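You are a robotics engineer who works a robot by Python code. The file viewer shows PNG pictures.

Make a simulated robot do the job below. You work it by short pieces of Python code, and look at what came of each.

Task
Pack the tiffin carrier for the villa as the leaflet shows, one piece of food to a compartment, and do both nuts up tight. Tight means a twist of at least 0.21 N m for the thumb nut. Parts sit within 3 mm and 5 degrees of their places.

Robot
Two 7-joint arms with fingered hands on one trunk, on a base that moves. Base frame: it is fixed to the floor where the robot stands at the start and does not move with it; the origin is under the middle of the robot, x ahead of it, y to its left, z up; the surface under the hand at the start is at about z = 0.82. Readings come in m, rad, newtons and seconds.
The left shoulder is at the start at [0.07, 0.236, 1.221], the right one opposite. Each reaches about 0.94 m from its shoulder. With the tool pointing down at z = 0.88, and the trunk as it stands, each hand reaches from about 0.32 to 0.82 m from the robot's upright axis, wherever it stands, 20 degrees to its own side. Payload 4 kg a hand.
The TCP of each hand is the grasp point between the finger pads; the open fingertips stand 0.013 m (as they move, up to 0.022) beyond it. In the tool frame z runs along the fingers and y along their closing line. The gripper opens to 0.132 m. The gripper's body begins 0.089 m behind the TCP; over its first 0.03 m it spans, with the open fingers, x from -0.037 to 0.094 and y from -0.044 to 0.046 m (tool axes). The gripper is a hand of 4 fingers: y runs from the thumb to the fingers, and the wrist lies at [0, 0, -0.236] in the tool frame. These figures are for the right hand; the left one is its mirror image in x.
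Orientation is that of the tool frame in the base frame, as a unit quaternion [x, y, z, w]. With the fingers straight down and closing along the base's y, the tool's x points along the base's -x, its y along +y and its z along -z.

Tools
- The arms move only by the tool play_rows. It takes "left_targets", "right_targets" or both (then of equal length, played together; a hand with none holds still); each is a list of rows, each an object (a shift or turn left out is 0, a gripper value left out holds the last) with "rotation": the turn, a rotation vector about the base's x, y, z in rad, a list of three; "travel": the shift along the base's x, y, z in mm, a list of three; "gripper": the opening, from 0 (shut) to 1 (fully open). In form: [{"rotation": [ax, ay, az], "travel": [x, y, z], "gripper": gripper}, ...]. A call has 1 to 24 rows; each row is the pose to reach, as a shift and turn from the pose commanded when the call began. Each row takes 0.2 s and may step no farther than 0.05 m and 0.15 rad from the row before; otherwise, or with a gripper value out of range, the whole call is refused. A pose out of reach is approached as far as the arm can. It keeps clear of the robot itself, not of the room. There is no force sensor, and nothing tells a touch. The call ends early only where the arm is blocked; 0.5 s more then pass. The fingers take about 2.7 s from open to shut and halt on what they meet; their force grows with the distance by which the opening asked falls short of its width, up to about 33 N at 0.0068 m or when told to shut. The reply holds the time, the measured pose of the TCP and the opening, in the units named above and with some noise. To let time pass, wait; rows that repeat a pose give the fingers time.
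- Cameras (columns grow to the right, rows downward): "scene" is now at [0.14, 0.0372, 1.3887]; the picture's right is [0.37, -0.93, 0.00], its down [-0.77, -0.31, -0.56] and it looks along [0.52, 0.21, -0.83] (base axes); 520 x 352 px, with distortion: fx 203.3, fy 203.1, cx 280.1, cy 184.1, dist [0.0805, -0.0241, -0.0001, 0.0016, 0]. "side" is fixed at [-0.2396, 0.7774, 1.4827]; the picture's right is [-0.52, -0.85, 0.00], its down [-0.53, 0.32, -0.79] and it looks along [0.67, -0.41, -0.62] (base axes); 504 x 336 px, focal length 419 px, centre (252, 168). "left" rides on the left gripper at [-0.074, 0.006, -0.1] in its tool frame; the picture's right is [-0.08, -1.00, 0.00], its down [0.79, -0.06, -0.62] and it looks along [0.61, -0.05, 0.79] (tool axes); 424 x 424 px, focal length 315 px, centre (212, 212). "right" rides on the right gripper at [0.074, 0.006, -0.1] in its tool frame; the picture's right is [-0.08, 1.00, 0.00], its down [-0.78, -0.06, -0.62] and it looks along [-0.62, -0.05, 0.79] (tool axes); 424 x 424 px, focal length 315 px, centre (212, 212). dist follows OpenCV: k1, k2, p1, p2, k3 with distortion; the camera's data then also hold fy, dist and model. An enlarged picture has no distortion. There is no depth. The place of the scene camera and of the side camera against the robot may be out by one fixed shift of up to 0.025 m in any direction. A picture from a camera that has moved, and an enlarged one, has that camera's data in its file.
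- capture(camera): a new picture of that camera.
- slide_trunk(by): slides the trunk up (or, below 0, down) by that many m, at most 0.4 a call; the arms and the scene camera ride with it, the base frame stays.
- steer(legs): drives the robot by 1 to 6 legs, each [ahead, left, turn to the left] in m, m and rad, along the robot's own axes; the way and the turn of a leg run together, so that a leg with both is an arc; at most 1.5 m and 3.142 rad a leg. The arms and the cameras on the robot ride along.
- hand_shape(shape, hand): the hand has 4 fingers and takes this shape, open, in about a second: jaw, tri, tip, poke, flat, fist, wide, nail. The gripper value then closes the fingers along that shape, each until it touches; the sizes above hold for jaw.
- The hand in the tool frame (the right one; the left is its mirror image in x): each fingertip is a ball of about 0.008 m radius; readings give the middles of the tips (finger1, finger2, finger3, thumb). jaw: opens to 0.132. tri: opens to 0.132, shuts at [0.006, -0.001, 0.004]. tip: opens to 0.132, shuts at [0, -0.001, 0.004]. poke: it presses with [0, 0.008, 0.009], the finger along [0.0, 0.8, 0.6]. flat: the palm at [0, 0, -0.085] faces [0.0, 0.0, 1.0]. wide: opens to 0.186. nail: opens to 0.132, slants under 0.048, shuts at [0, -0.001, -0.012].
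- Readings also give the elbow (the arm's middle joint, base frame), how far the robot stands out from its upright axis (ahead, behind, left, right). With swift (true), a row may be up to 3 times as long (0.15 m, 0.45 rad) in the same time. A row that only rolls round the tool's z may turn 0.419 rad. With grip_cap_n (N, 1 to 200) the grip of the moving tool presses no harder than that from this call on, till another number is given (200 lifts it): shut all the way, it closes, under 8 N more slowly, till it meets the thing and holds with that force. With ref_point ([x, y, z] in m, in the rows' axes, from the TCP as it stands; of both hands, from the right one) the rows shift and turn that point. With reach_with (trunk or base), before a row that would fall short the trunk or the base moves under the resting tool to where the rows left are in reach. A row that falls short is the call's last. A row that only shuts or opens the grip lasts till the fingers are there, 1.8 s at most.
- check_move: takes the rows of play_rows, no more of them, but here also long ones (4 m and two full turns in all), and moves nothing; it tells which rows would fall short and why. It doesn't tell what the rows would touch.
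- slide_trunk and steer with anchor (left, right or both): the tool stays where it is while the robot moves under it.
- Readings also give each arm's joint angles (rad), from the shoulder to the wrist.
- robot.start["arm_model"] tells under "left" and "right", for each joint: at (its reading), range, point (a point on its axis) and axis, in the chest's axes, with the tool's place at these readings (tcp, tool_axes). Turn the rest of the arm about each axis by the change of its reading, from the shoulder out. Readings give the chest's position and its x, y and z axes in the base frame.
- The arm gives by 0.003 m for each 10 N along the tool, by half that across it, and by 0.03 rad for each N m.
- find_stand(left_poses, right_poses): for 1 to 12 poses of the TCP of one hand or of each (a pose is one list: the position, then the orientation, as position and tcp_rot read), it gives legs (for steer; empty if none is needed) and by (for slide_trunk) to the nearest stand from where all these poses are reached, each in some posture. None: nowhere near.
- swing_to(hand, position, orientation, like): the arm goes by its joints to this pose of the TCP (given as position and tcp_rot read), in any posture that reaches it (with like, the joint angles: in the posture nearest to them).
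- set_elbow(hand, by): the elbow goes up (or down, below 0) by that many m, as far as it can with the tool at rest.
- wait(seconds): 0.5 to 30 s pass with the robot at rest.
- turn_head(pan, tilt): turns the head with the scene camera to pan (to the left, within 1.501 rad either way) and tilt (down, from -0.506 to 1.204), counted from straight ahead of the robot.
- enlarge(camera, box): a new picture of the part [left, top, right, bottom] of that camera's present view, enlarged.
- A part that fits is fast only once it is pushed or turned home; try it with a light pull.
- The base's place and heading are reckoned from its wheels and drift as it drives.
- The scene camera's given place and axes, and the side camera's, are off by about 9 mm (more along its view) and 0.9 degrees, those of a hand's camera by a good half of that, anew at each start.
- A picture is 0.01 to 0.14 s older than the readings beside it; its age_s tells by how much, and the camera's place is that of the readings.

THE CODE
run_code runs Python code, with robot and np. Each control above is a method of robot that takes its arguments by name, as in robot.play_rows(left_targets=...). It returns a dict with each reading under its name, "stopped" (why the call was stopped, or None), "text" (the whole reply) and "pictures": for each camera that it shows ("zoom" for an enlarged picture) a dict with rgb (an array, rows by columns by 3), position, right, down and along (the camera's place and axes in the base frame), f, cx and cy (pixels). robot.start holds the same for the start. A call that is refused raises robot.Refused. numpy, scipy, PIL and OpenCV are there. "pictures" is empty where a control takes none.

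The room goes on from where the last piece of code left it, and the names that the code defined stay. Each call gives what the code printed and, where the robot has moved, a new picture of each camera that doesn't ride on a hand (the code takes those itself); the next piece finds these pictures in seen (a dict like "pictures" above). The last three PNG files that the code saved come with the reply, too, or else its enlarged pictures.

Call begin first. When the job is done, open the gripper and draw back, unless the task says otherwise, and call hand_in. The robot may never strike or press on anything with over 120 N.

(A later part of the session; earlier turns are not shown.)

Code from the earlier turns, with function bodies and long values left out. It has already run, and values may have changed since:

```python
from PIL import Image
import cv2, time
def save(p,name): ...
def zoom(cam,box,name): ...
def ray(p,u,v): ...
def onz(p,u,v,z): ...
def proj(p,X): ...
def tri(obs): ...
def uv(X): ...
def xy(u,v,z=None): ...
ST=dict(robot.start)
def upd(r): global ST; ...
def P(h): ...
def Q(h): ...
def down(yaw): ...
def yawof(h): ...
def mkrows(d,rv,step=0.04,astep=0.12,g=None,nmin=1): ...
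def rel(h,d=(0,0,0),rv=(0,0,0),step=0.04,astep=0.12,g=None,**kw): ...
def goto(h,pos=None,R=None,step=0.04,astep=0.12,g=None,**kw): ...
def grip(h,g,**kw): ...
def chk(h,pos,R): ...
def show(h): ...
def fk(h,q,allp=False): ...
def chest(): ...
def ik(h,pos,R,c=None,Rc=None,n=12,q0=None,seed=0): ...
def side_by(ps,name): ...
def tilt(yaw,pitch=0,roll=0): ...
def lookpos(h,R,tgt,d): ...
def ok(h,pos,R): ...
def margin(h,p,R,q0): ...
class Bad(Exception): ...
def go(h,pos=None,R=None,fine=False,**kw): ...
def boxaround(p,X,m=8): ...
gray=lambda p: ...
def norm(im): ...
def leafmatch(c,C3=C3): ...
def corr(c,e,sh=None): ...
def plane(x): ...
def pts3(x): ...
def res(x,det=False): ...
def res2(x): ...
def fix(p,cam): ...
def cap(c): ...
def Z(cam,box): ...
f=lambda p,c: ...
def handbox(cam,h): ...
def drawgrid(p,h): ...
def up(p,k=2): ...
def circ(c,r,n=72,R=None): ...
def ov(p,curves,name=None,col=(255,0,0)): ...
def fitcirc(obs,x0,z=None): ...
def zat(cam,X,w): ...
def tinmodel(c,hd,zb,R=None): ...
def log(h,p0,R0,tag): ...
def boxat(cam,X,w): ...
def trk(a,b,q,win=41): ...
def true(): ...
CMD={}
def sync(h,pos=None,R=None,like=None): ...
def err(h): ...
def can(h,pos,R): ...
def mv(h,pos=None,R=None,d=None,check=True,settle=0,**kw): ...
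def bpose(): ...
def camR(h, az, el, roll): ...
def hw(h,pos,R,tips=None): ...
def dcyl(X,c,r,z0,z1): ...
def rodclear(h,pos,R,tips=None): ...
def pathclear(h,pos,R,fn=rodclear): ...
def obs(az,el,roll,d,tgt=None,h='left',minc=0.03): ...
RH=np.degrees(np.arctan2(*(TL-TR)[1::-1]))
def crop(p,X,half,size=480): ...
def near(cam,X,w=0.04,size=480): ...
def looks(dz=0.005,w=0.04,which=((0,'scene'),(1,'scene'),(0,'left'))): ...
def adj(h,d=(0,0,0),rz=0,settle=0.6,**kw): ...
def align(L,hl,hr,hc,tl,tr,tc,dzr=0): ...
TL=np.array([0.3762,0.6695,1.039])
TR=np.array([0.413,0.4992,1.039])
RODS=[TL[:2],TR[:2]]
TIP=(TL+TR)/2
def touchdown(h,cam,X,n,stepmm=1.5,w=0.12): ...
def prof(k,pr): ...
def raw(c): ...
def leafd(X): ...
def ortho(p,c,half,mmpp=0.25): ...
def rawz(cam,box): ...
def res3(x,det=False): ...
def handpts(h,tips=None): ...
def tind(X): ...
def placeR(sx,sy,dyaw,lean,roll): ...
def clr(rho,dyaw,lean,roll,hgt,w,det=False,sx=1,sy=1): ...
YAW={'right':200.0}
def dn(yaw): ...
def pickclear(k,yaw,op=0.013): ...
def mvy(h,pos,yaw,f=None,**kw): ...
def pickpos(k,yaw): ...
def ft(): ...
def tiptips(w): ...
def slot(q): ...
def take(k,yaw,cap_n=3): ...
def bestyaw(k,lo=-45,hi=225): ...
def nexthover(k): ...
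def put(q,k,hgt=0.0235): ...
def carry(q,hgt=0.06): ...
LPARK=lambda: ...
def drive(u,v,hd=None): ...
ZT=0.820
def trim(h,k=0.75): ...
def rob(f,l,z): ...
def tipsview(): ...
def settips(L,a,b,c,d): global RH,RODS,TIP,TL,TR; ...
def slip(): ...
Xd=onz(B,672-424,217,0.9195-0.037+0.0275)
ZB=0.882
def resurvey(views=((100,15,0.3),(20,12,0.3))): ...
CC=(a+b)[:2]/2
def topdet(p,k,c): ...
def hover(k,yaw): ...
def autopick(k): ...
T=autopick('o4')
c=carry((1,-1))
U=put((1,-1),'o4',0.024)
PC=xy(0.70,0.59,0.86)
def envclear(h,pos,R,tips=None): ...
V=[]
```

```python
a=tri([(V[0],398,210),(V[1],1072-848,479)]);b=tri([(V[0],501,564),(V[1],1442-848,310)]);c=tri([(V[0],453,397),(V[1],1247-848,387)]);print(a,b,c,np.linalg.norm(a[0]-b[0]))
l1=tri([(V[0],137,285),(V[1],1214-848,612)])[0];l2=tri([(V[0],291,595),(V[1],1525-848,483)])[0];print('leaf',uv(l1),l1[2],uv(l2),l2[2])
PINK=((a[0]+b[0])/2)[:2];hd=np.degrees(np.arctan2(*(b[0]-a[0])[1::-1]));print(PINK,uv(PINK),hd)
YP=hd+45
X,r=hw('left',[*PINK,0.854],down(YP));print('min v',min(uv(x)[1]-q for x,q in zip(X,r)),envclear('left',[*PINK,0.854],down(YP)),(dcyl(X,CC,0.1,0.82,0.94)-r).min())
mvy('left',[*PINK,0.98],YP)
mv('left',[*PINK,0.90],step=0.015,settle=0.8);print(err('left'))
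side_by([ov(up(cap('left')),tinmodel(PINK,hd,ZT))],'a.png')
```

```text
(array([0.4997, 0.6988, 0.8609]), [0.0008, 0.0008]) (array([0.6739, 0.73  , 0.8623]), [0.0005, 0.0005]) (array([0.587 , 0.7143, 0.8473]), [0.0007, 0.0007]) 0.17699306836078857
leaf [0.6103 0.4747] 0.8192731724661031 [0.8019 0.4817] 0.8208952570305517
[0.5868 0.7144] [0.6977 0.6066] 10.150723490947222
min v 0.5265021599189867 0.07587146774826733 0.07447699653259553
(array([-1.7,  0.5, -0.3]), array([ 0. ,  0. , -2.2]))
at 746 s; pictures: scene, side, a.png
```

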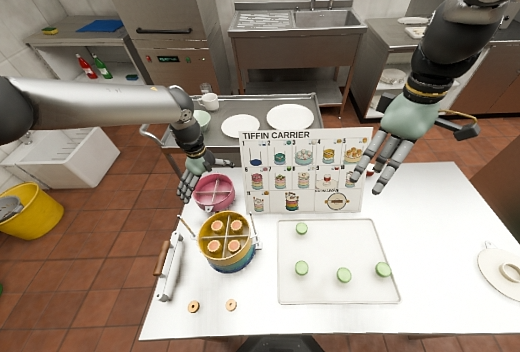

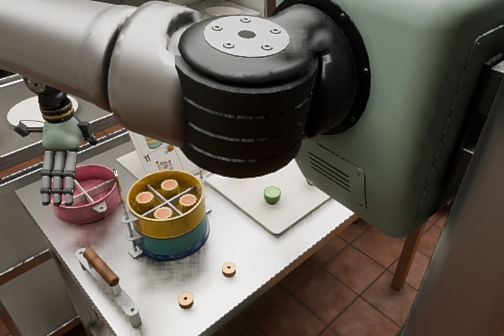

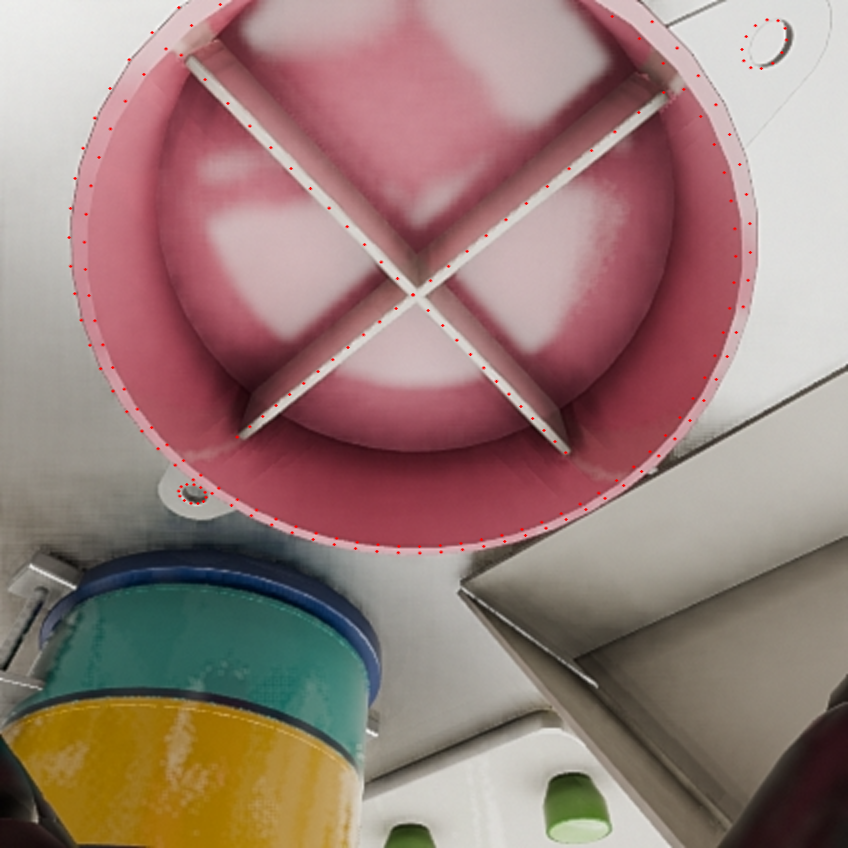

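```python
mv('left',[*PINK,0.875],step=0.012,settle=0.5);print(trim('left',0.5))
mv('left',[*PINK,0.854],step=0.008,settle=0.5);print(err('left'));A=ov(cap('left'),tinmodel(PINK,hd,ZT))
def ft(h='right'): return np.round(np.array(ST[h+'_fingertips'])[:,1:]*1000).tolist()
grip('left',0.86,grip_cap_n=20)
print(grip('left',0.6));upd(robot.wait(seconds=0.8));print(ST['left_grip_width'],ft('left'));B=cap('left')
mv('left',d=[0,0,0.04],step=0.01,settle=0.5);print(err('left'),ST['left_grip_width'],ft('left'))
side_by([A,B,cap('left'),zat('side',[*PINK,0.89],0.3)],'a.png')
```

```text
[-0.5 -1.2  1.5]
(array([ 0.4,  2.1, -0.8]), array([ 0. ,  0. , -2.2]))
0.1525
0.1516 [[80.0, 2.0], [84.0, -0.0], [79.0, 2.0], [-88.0, -4.0]]
(array([ 0.5,  1.3, -2.1]), array([-0.9,  1.8, -2.2])) 0.1167 [[65.0, 6.0], [64.0, 5.0], [65.0, 5.0], [-68.0, 3.0]]
at 755 s; pictures: scene, side, a.png
```

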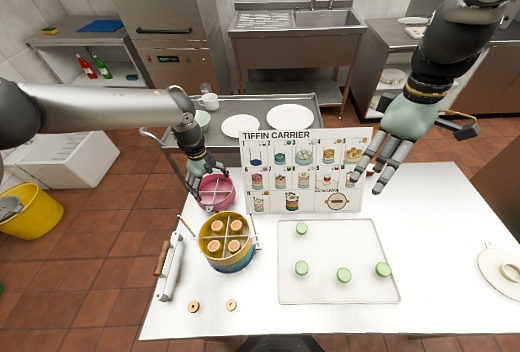

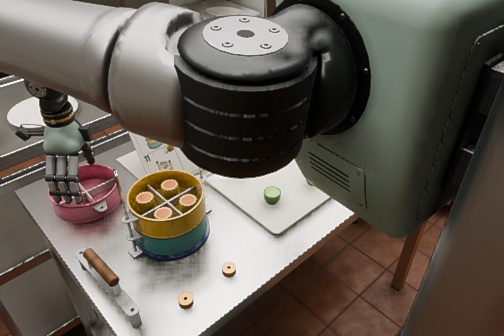

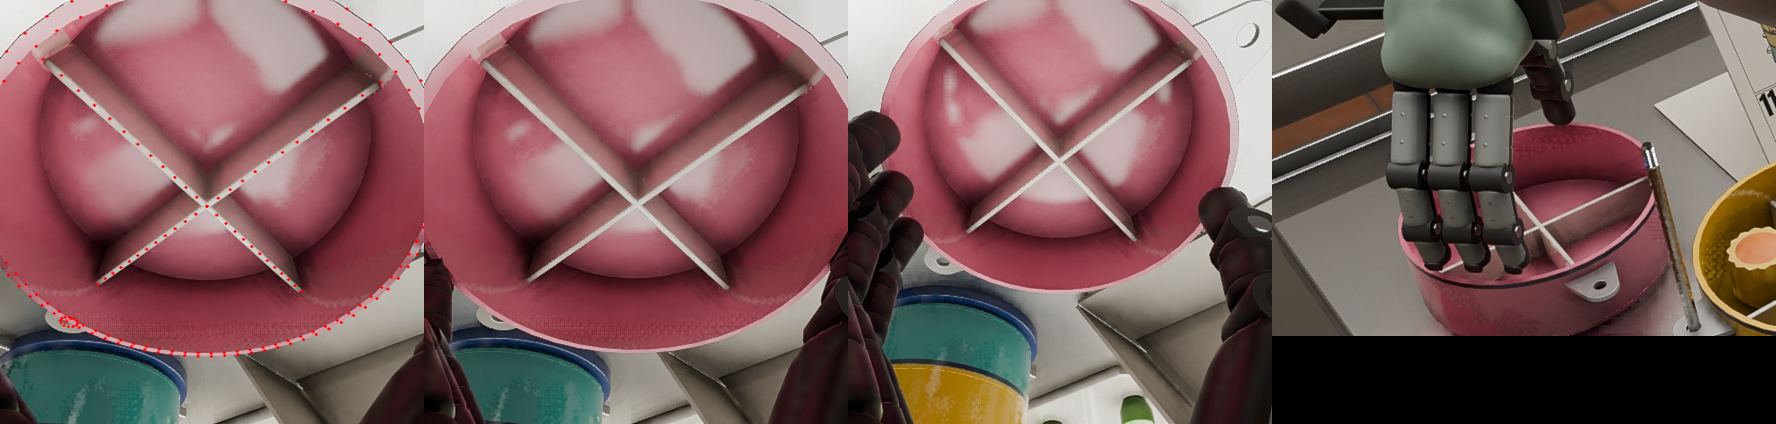

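```python
mv('left',d=[0,0,0.015],step=0.01);grip('left',1);upd(robot.wait(seconds=0.5))
mv('left',[*PINK,0.90],step=0.01,settle=0.8);h1=up(cap('left'))
side_by([ov(h1,tinmodel(PINK,hd,ZT)),up(zat('side',[*PINK,0.87],0.3))],'a.png')
```

```text
at 759 s; pictures: scene, side, a.png
```

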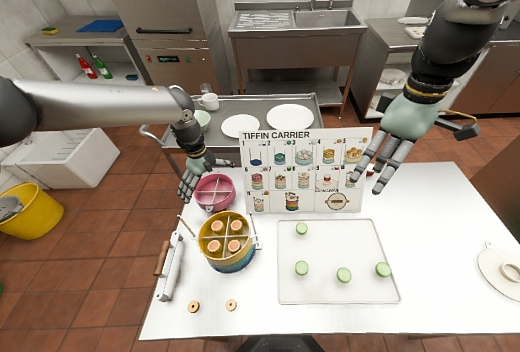

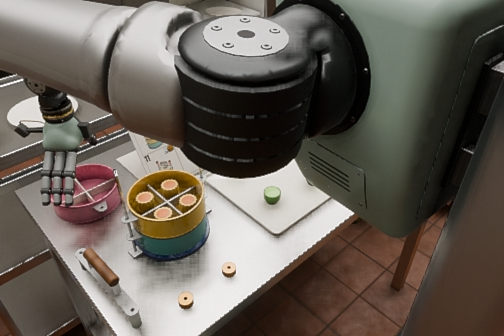

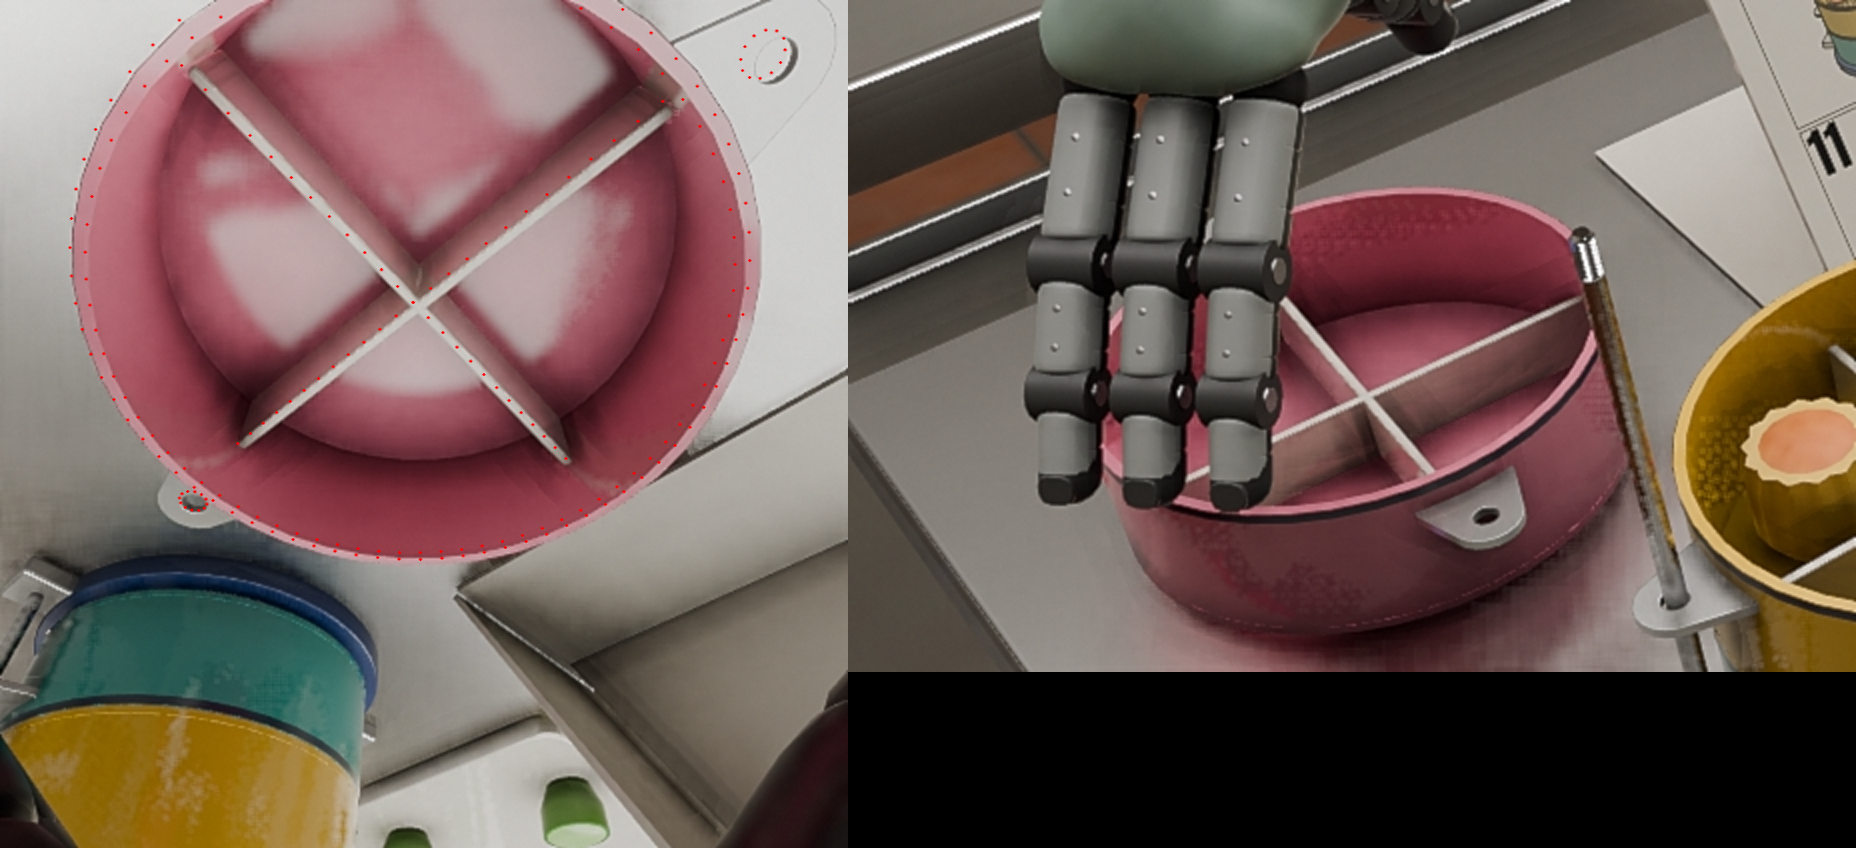

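```python
a=onz(h1,194,502,0.8615);b=onz(h1,776,60,0.8615);c=onz(h1,420,305,0.8475);print(a,b,c)
PINK=((a+b)/4+c/2)[:2];hd=np.degrees(np.arctan2(*(b-a)[1::-1]));YP=hd+45;print(PINK,hd)
mvy('left',[*PINK,0.875],YP,step=0.012,settle=0.5);print(err('left'))
mv('left',[*PINK,0.8575],step=0.006,settle=0.5);print(err('left'));A=cap('left')
grip('left',0.86,grip_cap_n=20)
print(grip('left',0.6));upd(robot.wait(seconds=1.5));print(ST['left_grip_width'],ft('left'));B=cap('left')
ims=[A,B]
for i in range(2):
    mv('left',d=[0,0,0.003],step=0.001,settle=1);print(err('left'),ST['left_grip_width'],ft('left'));ims.append(cap('left'))
side_by(ims,'a.png')
```

```text
[0.5    0.6983 0.8615] [0.6754 0.7276 0.8615] [0.5879 0.7127 0.8475]
[0.5878 0.7128] 9.499846579627
(array([ 0.2,  1.4, -0.8]), array([-2.7,  0.9,  2. ]))
(array([0.6, 0.1, 0. ]), array([-3.6,  2.6,  2.9]))
0.1514
0.1513 [[79.0, 1.0], [84.0, -1.0], [81.0, 1.0], [-81.0, -1.0]]
(array([-0.2, -0. , -1.7]), array([-3.6,  2.6,  2.9])) 0.1504 [[79.0, 1.0], [84.0, -1.0], [81.0, 1.0], [-81.0, -1.0]]
(array([ 0.3, -0. , -2.9]), array([-3.6,  2.6,  2.9])) 0.15 [[79.0, 1.0], [85.0, -1.0], [80.0, 2.0], [-81.0, -1.0]]
at 770 s; pictures: scene, side, a.png
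```

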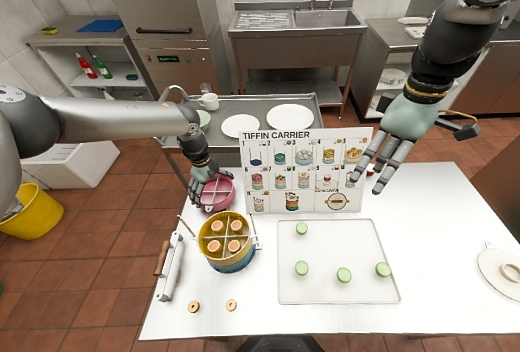

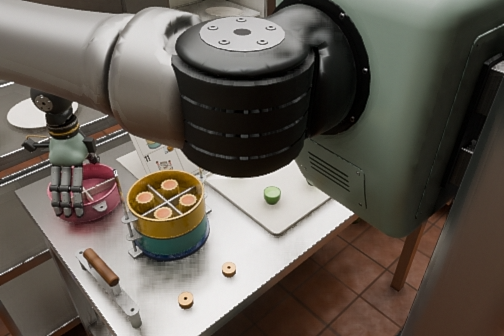

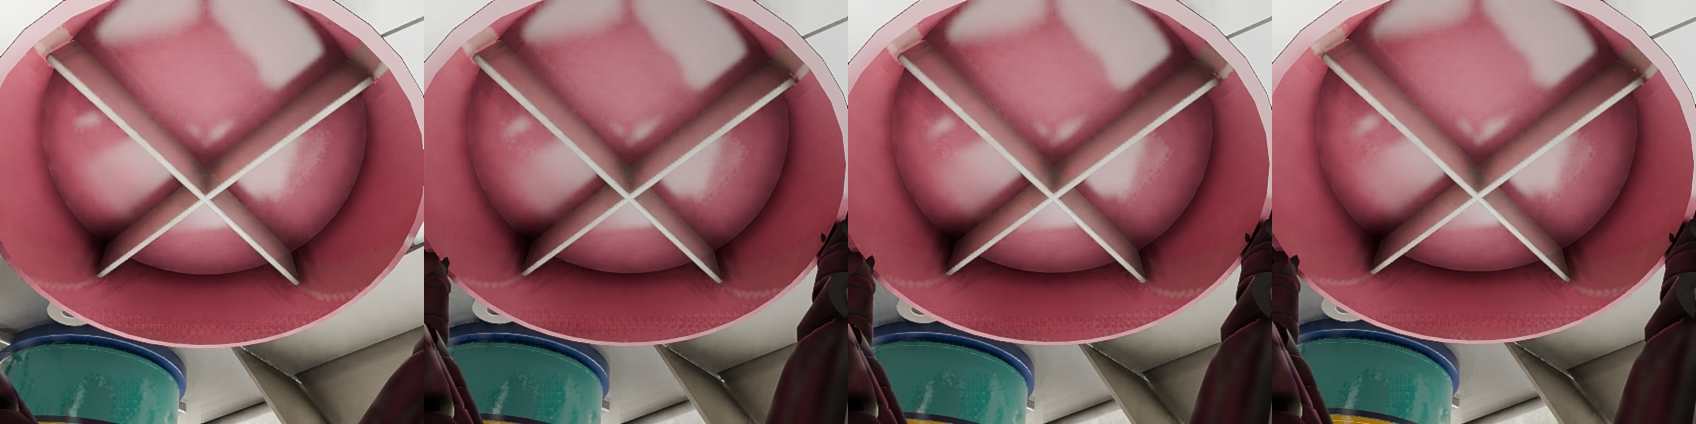

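```python
ref=cap('left');ptsH=np.float32([[206,196],[101,272],[295,280],[52,56],[372,80]])
def slip(h): return np.round(np.median(trk(ref,cap(h),ptsH,21)-ptsH,axis=0),2)
for i in range(2):
    mv('left',d=[0,0,0.005],step=0.0015,settle=1);print(err('left'),ST['left_grip_width'],ft('left'),slip('left'))
for i in range(2):
    upd(robot.wait(seconds=3));print(err('left'),ST['left_grip_width'],slip('left'))
side_by([ref,cap('left'),zat('side',[*PINK,0.87],0.25)],'a.png')
```

```text
(array([-0.9,  0.7, -1.4]), array([-3.6,  2.6,  2.9])) 0.1523 [[78.0, 2.0], [84.0, -1.0], [79.0, 2.0], [-83.0, -1.0]] [1.88 0.9 ]
(array([ 1.5,  0.4, -0.5]), array([-3.6,  2.6,  2.9])) 0.1515 [[80.0, 2.0], [84.0, -1.0], [79.0, 2.0], [-82.0, -1.0]] [1.25 1.02]
(array([ 1.5,  0.4, -0.6]), array([-3.6,  2.6,  2.9])) 0.1519 [0.83 1.19]
(array([ 1.5,  0.4, -0.6]), array([-3.6,  2.6,  2.9])) 0.1518 [0.89 0.78]
at 781 s; pictures: scene, side, a.png
```

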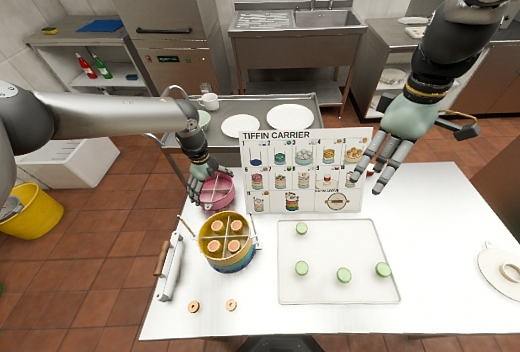

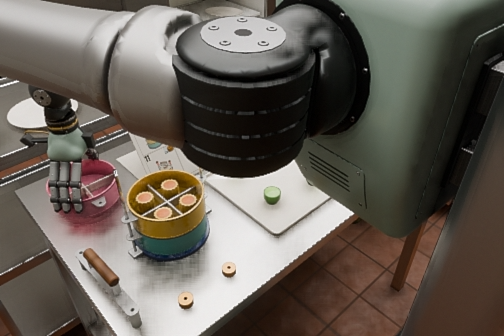

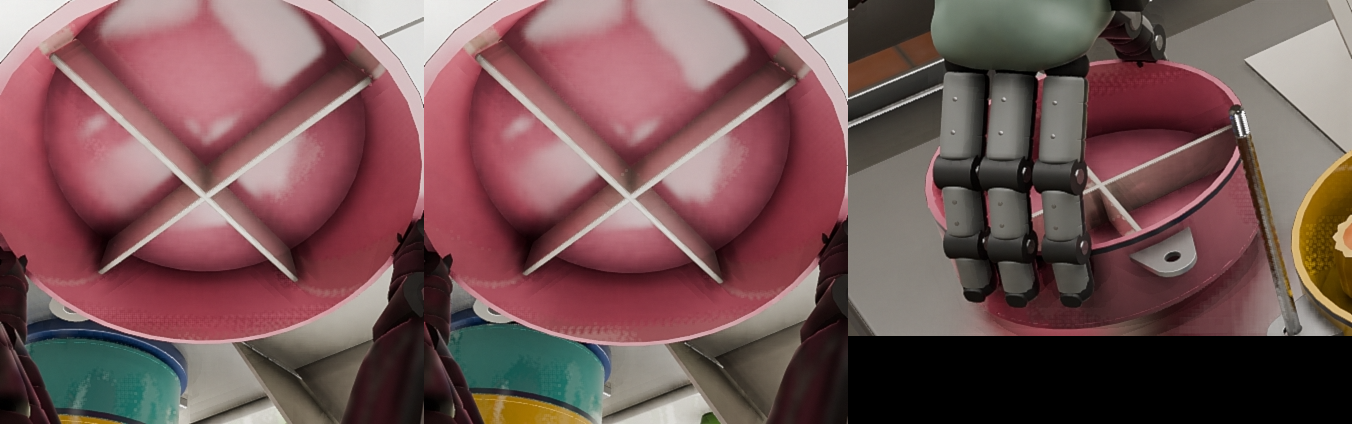

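```python
mv('left',[*PINK,1.13],step=0.015,settle=0.5);print(slip('left'))
mvy('left',rob(0.52,0.22,1.14),30,step=0.02,astep=0.08,settle=0.5);print(slip('left'))
drive(-0.04,0.357);drive(-0.04,0.52)
for h in CMD: sync(h,*CMD[h])
print(slip('left'))
upd(robot.hand_shape(shape='jaw',hand='right'))
print(obs(70,20,45,.36,h='right',minc=0.04));print(obs(35,20,90,.34,h='right'))
def tipsview(cam='left'):
    L=[near('scene',TL,0.06),near('scene',TR,0.06),near(cam,TL,0.06),near(cam,TR,0.06)]
    side_by([ov(l,[circ(t,0.002,12)]) for l,t in zip(L,[TL,TR,TL,TR])],'a.png');return L
L=tipsview('right')
```

```text
[0.69 0.9 ]
[0.95 0.62]
base [-0.0947  0.348   0.145 ] [-0.0353  0.3589] [(array([-1.9, -4.3, -0. ]), array([-0.7, -2.7, -1.6])), (array([ 0.2, -3. , -1.5]), array([0.9, 4.4, 3.8]))]
base [-0.1251  0.5     0.15  ] [-0.04    0.5139] [(array([-2.3, -3.3,  0.1]), array([-3.5, -2. , -3.9])), (array([-0.8, -2.5, -2. ]), array([3.3, 3. , 2.6]))]
[0.72 0.09]
0.1423106079854528
0.13667285009819807
at 802 s; pictures: scene, side, a.png
```

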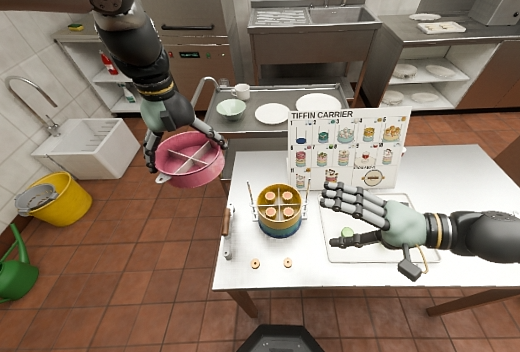

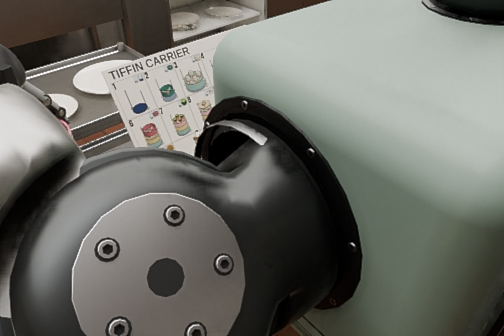

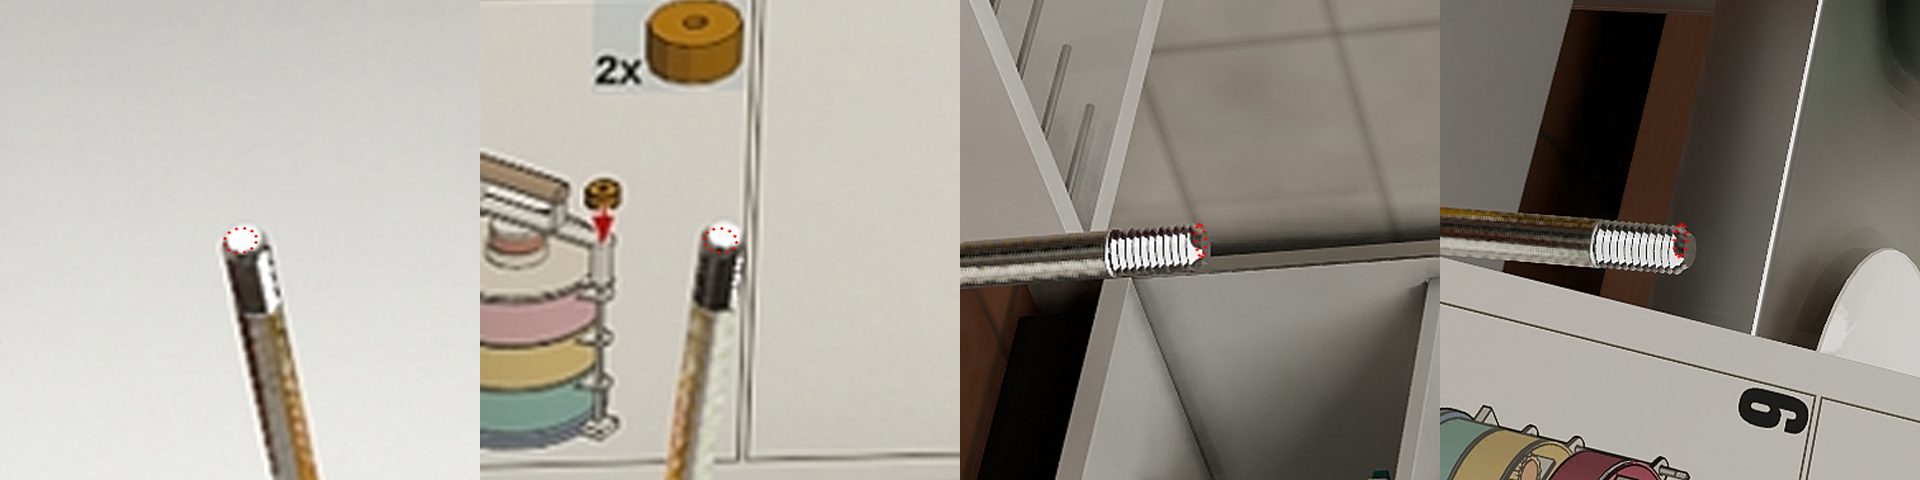

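```python
settips(L,(242,240),(243,237),(244,247),(248,250))
mvy('left',[TIP[0],TIP[1],1.135],RH-135,step=0.025,astep=0.09)
mv('left',[*CMD['left'][0][:2],1.09],step=0.015,settle=0.5)
mv('left',[*CMD['left'][0][:2],1.055],step=0.008,settle=0.8);print(err('left'),slip('left'));show('left')
WR=((1,'scene'),(0,'scene'),(1,'right'))
L=looks(dz=0.008,which=WR)
```

```text
(array([0.3776, 0.6716, 1.038 ]), [0.0004, 0.0004]) (array([0.4139, 0.4993, 1.0382]), [0.0005, 0.0005]) 0.1760628651309698
[0.3958 0.5854 1.0381] 101.89925911852009
(array([-0.2, -0.5,  0.3]), array([ 0.6,  1.9, -2.5])) [ 0.98 -0.76]
left [0.3956 0.5849 1.0553] yaw -33.24 z [-0.0019  0.0006 -1.    ] w 0.1503 q [2.098, 0.093, -2.145, 1.632, -1.019, 0.492, -2.344] elbow [0.2173, 0.7929, 1.4752]
at 809 s; pictures: scene, side, a.png
```

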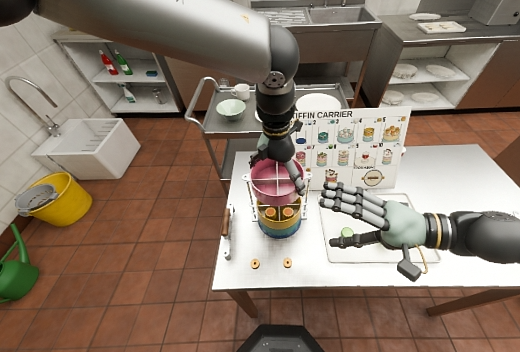

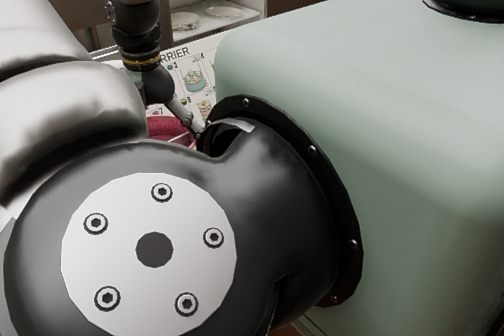

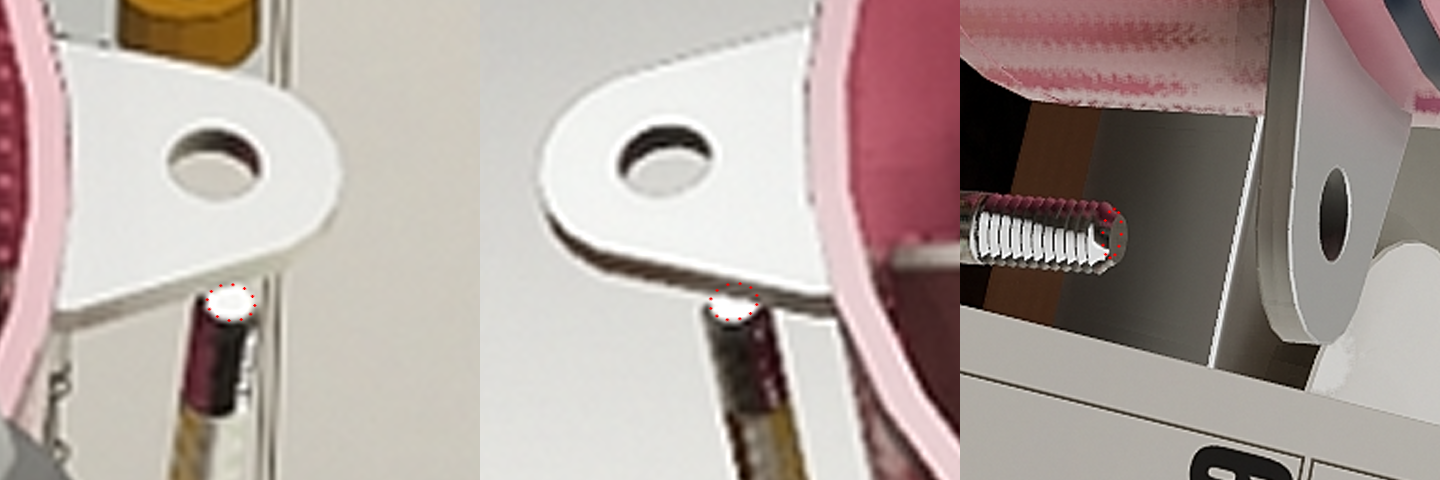

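```python
d,rz=align(L,(214,165),(185,162),(375,214),(229,302),(253,303),(158,237))
adj('left',(d[0],d[1],d[2]+8),rz,step=0.004)
L=looks(dz=0.004,which=WR)
```

```text
res [0.0005, 0.0005] [0.0003, 0.0003] tip [0.4139 0.4992 1.0386] dL [  1.8792  -2.8979 -19.0587] dR [  1.2454  -2.6858 -19.0587] rz 0.0033 span 0.17574786148239618
at 811 s; pictures: scene, side, a.png
```

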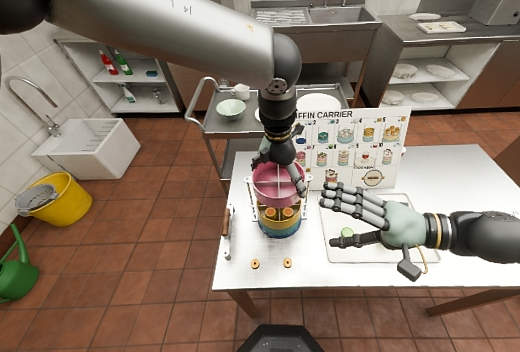

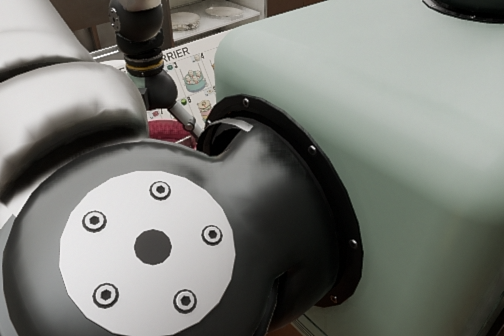

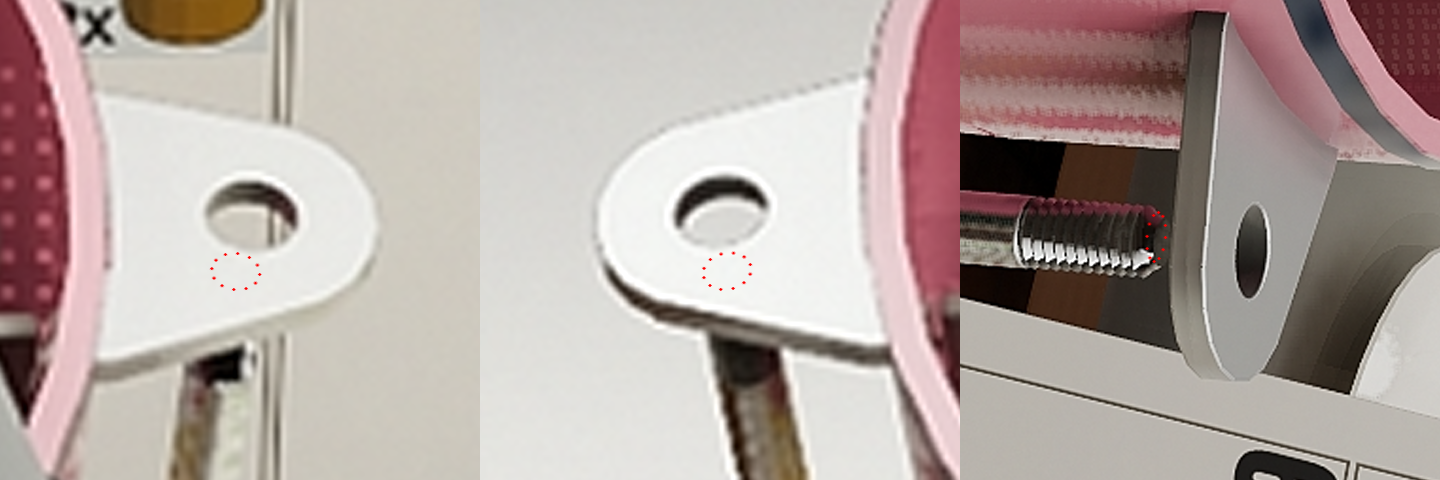

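```python
d,rz=align(L,(252,215),(241,212),(292,250),(234,272),(245,273),(201,240))
adj('left',(d[0]*0.8,d[1]*0.8,2*d[2]*0.15),rz*0.8,step=0.002)
L0=looks(dz=0.004,which=WR);Image.open('a.png').save('b.png');print(d)
```

```text
res [0.0004, 0.0004] [0.0003, 0.0003] tip [0.4138 0.4992 1.0386] dL [ 1.0402  0.7372 -8.6592] dR [ 0.4733  1.0298 -8.6592] rz 0.0028 span 0.1758896544755472
[ 0.7568  0.8835 -8.6592]
at 812 s; pictures: scene, side, a.png, b.png
```

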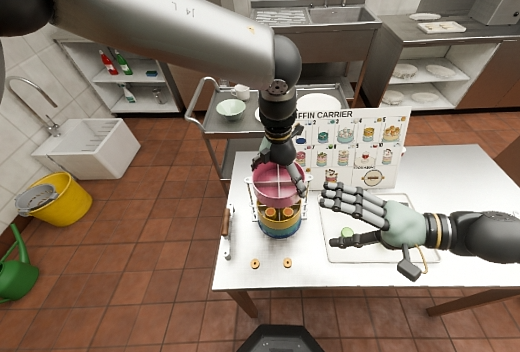

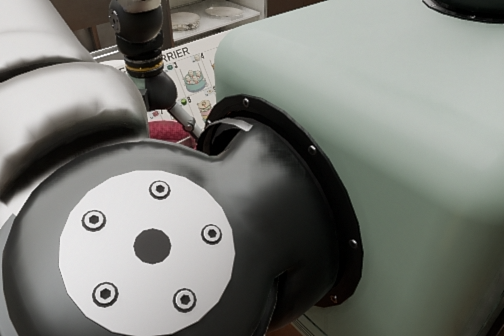

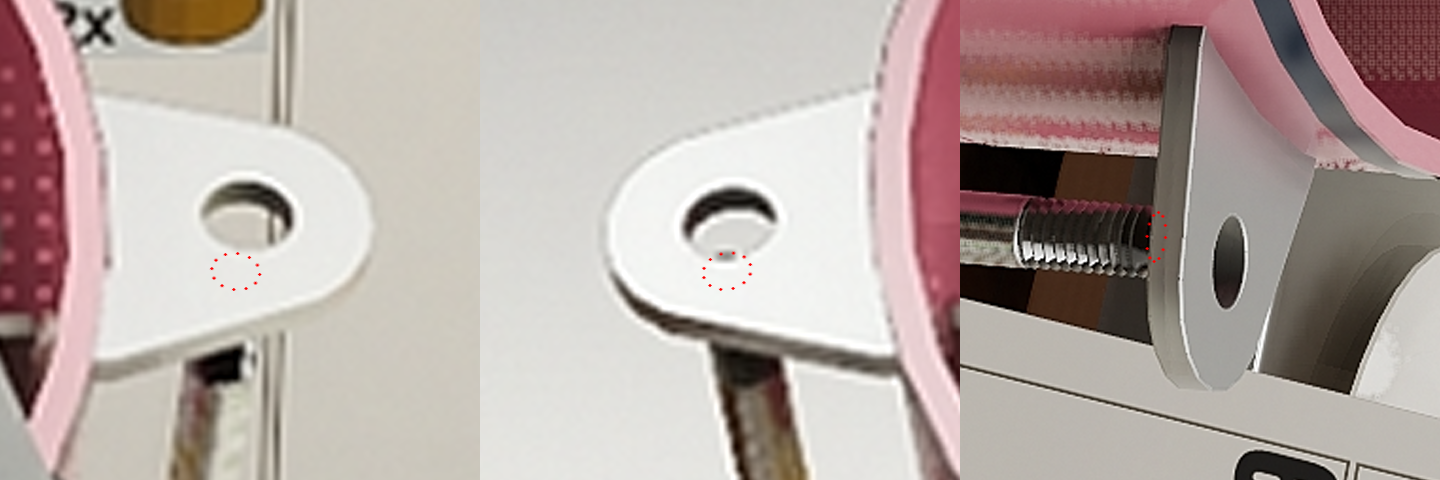

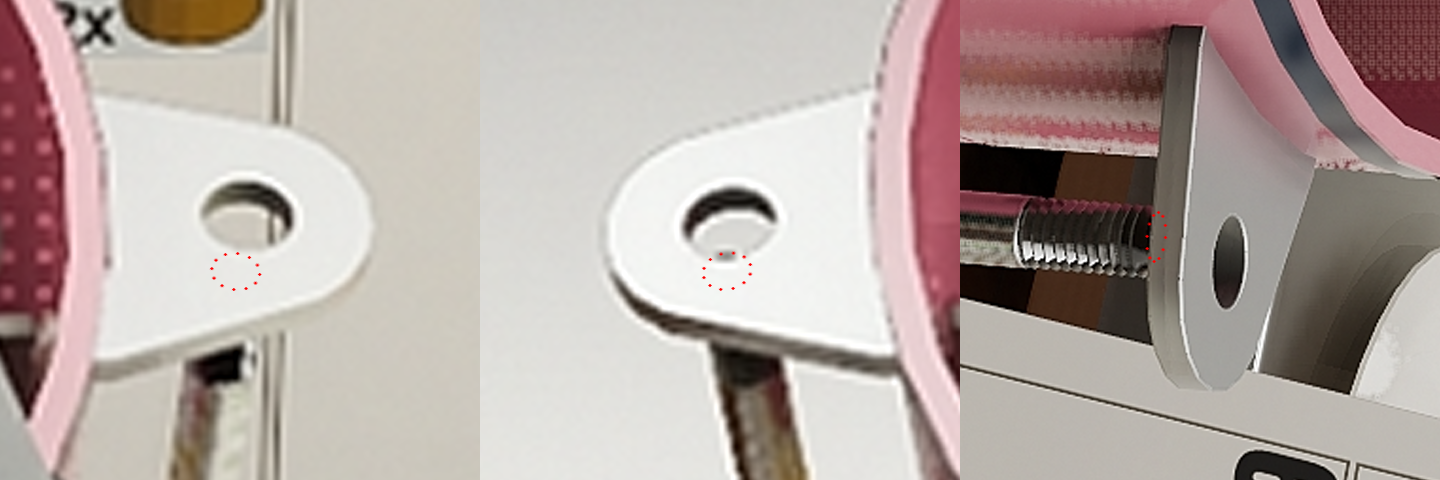

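```python
d,rz=align(L0,(247,215),(249,224),(271,262),(234,272),(245,273),(201,240))
adj('left',(d[0]*0.7,d[1]*0.7,0),rz*0.7)
adj('left',(0,0,d[2]-3.5),0,step=0.0015)
print(err('left'),slip('left'))
L=looks(dz=0.0,which=WR)
```

```text
res [0.0005, 0.0005] [0.0003, 0.0003] tip [0.4138 0.4992 1.0386] dL [-1.3545  0.4502 -5.9312] dR [-0.5401  1.043  -5.9312] rz -0.0052 span 0.1758896844010012
(array([-1.9, -1.3,  1.4]), array([2.5, 1.3, 4.4])) [ 1.22 -1.43]
at 816 s; pictures: scene, side, a.png
```

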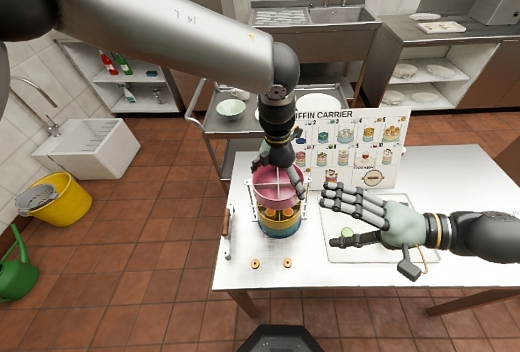

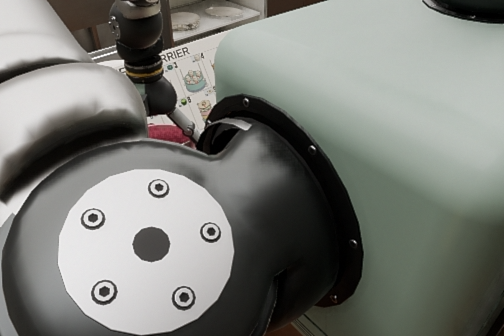

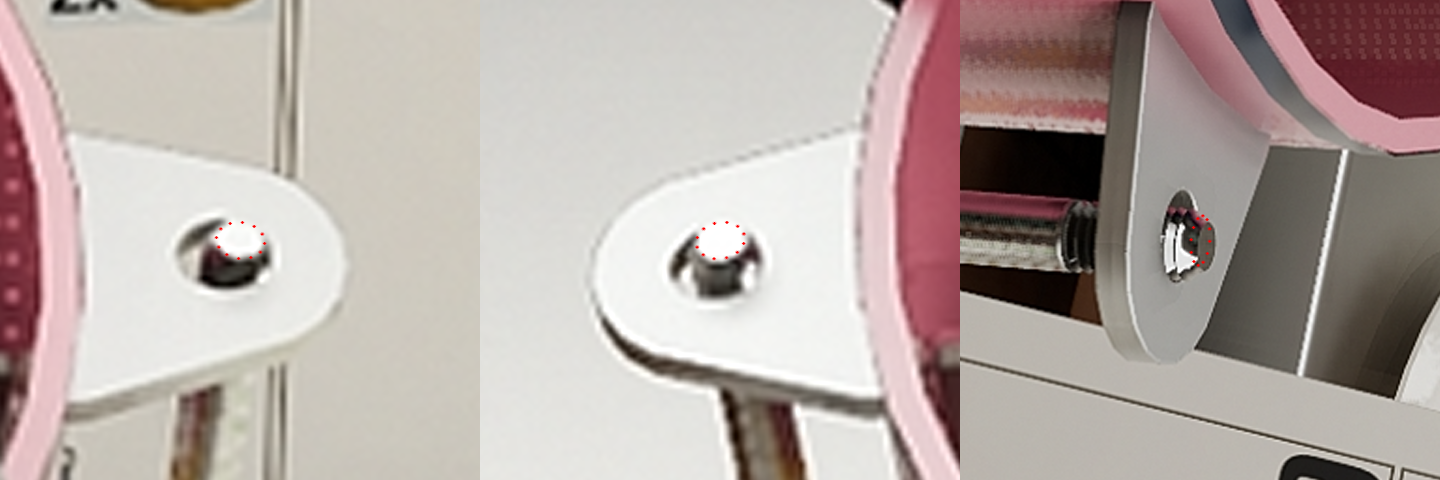

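```python
adj('left',(0,-0.6,0))
for z in (1.01,0.99,0.977):
    mv('left',[*CMD['left'][0][:2],z],step=0.005,settle=0.5);e=err('left');sl=slip('left');print(z,e,sl)
    if np.abs(sl).max()>5 or e[0][2]>3: raise Bad('stuck')
def touchdown(h,cam,X,n,stepmm=1.5,w=0.12,lag=1.8):
    bx=boxat(cam,X,w);A=Z(cam,bx);q0=proj(A,X)[0];dq=proj(A,np.array(X)+[0,0,-0.001])[0]-q0
    mask=np.zeros(A['rgb'].shape[:2],np.uint8);cv2.circle(mask,tuple(int(a) for a in q0),25,1,-1)
    q=cv2.goodFeaturesToTrack(gray(A),1,0.01,5,mask=mask,blockSize=9)[0,0];qs=q.copy();prev=A;ms=[0]
    for i in range(n):
        adj(h,(0,0,-stepmm),settle=0.5,check=False);B=Z(cam,bx);q=trk(prev,B,q,31)[0];prev=B;m=float((q-qs)@dq/(dq@dq));ms.append(m)
        print(round(CMD[h][0][2],4),'cmd',stepmm*(i+1),'moved',round(m,2),err(h)[0])
        if len(ms)>2 and 2*stepmm-(ms[-1]-ms[-3])>lag: break
    A=dict(A);A['rgb']=cv2.circle(np.ascontiguousarray(A['rgb']).astype(np.uint8).copy(),tuple(int(a) for a in qs),4,(255,0,0),1)
    return A,B
Xd=np.array([*(TIP[:2]-0.072*np.array([np.sin(np.radians(RH-90)),-np.cos(np.radians(RH-90))])),0.977-.039+0.0275])
A,B=touchdown('left','right',Xd,7,w=0.08)
side_by([A,B,zat('right',[*TIP[:2],0.93],0.22)],'a.png')
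```

```text
mv err left (array([ 0.6, -2.5, 14.3]), array([-9.4, -3.5,  6.3]))
1.01 (array([ 0.6, -2.5, 14.3]), array([-9.4, -3.5,  6.3])) [1.48 4.52]
Traceback (most recent call last):
  File "code97", line 5, in <module>
    if np.abs(sl).max()>5 or e[0][2]>3: raise Bad('stuck')
                                        ^^^^^^^^^^^^^^^^^^
Bad: stuck
at 818 s; pictures: scene, side
```

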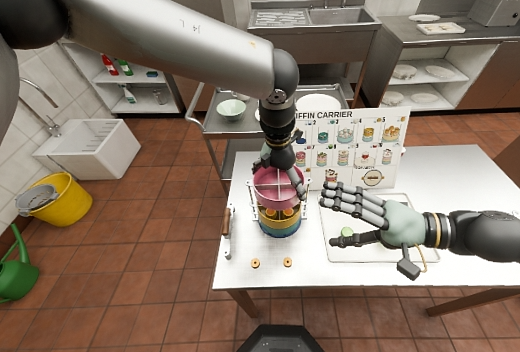

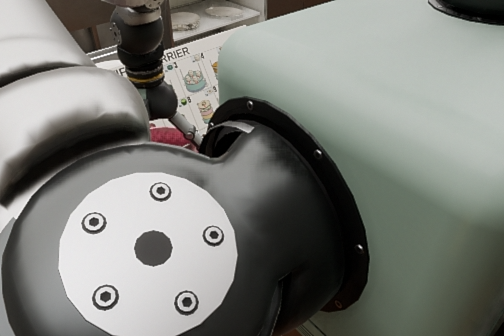

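```python
L=[near('scene',TR+[0,0,-.008],0.05),near('scene',TL+[0,0,-.008],0.05),near('right',TR+[0,0,-.008],0.05)];A=cap('left');B=cap('right')
adj('left',(0,0,14),step=0.005,check=False);print(err('left'),slip('left'),ft('left'))
L2=[near('scene',TR+[0,0,-.008],0.05),near('scene',TL+[0,0,-.008],0.05),near('right',TR+[0,0,-.008],0.05)]
side_by(L,'a.png');side_by(L2,'b.png');side_by([A,B,cap('left'),cap('right')],'c.png')
```

```text
(array([ 1.2, -1. , -1.2]), array([ 3.3, -3.1,  1.9])) [0.73 3.24] [[78.0, 2.0], [84.0, -1.0], [80.0, 1.0], [-83.0, -1.0]]
at 820 s; pictures: scene, side, a.png, b.png, c.png
```

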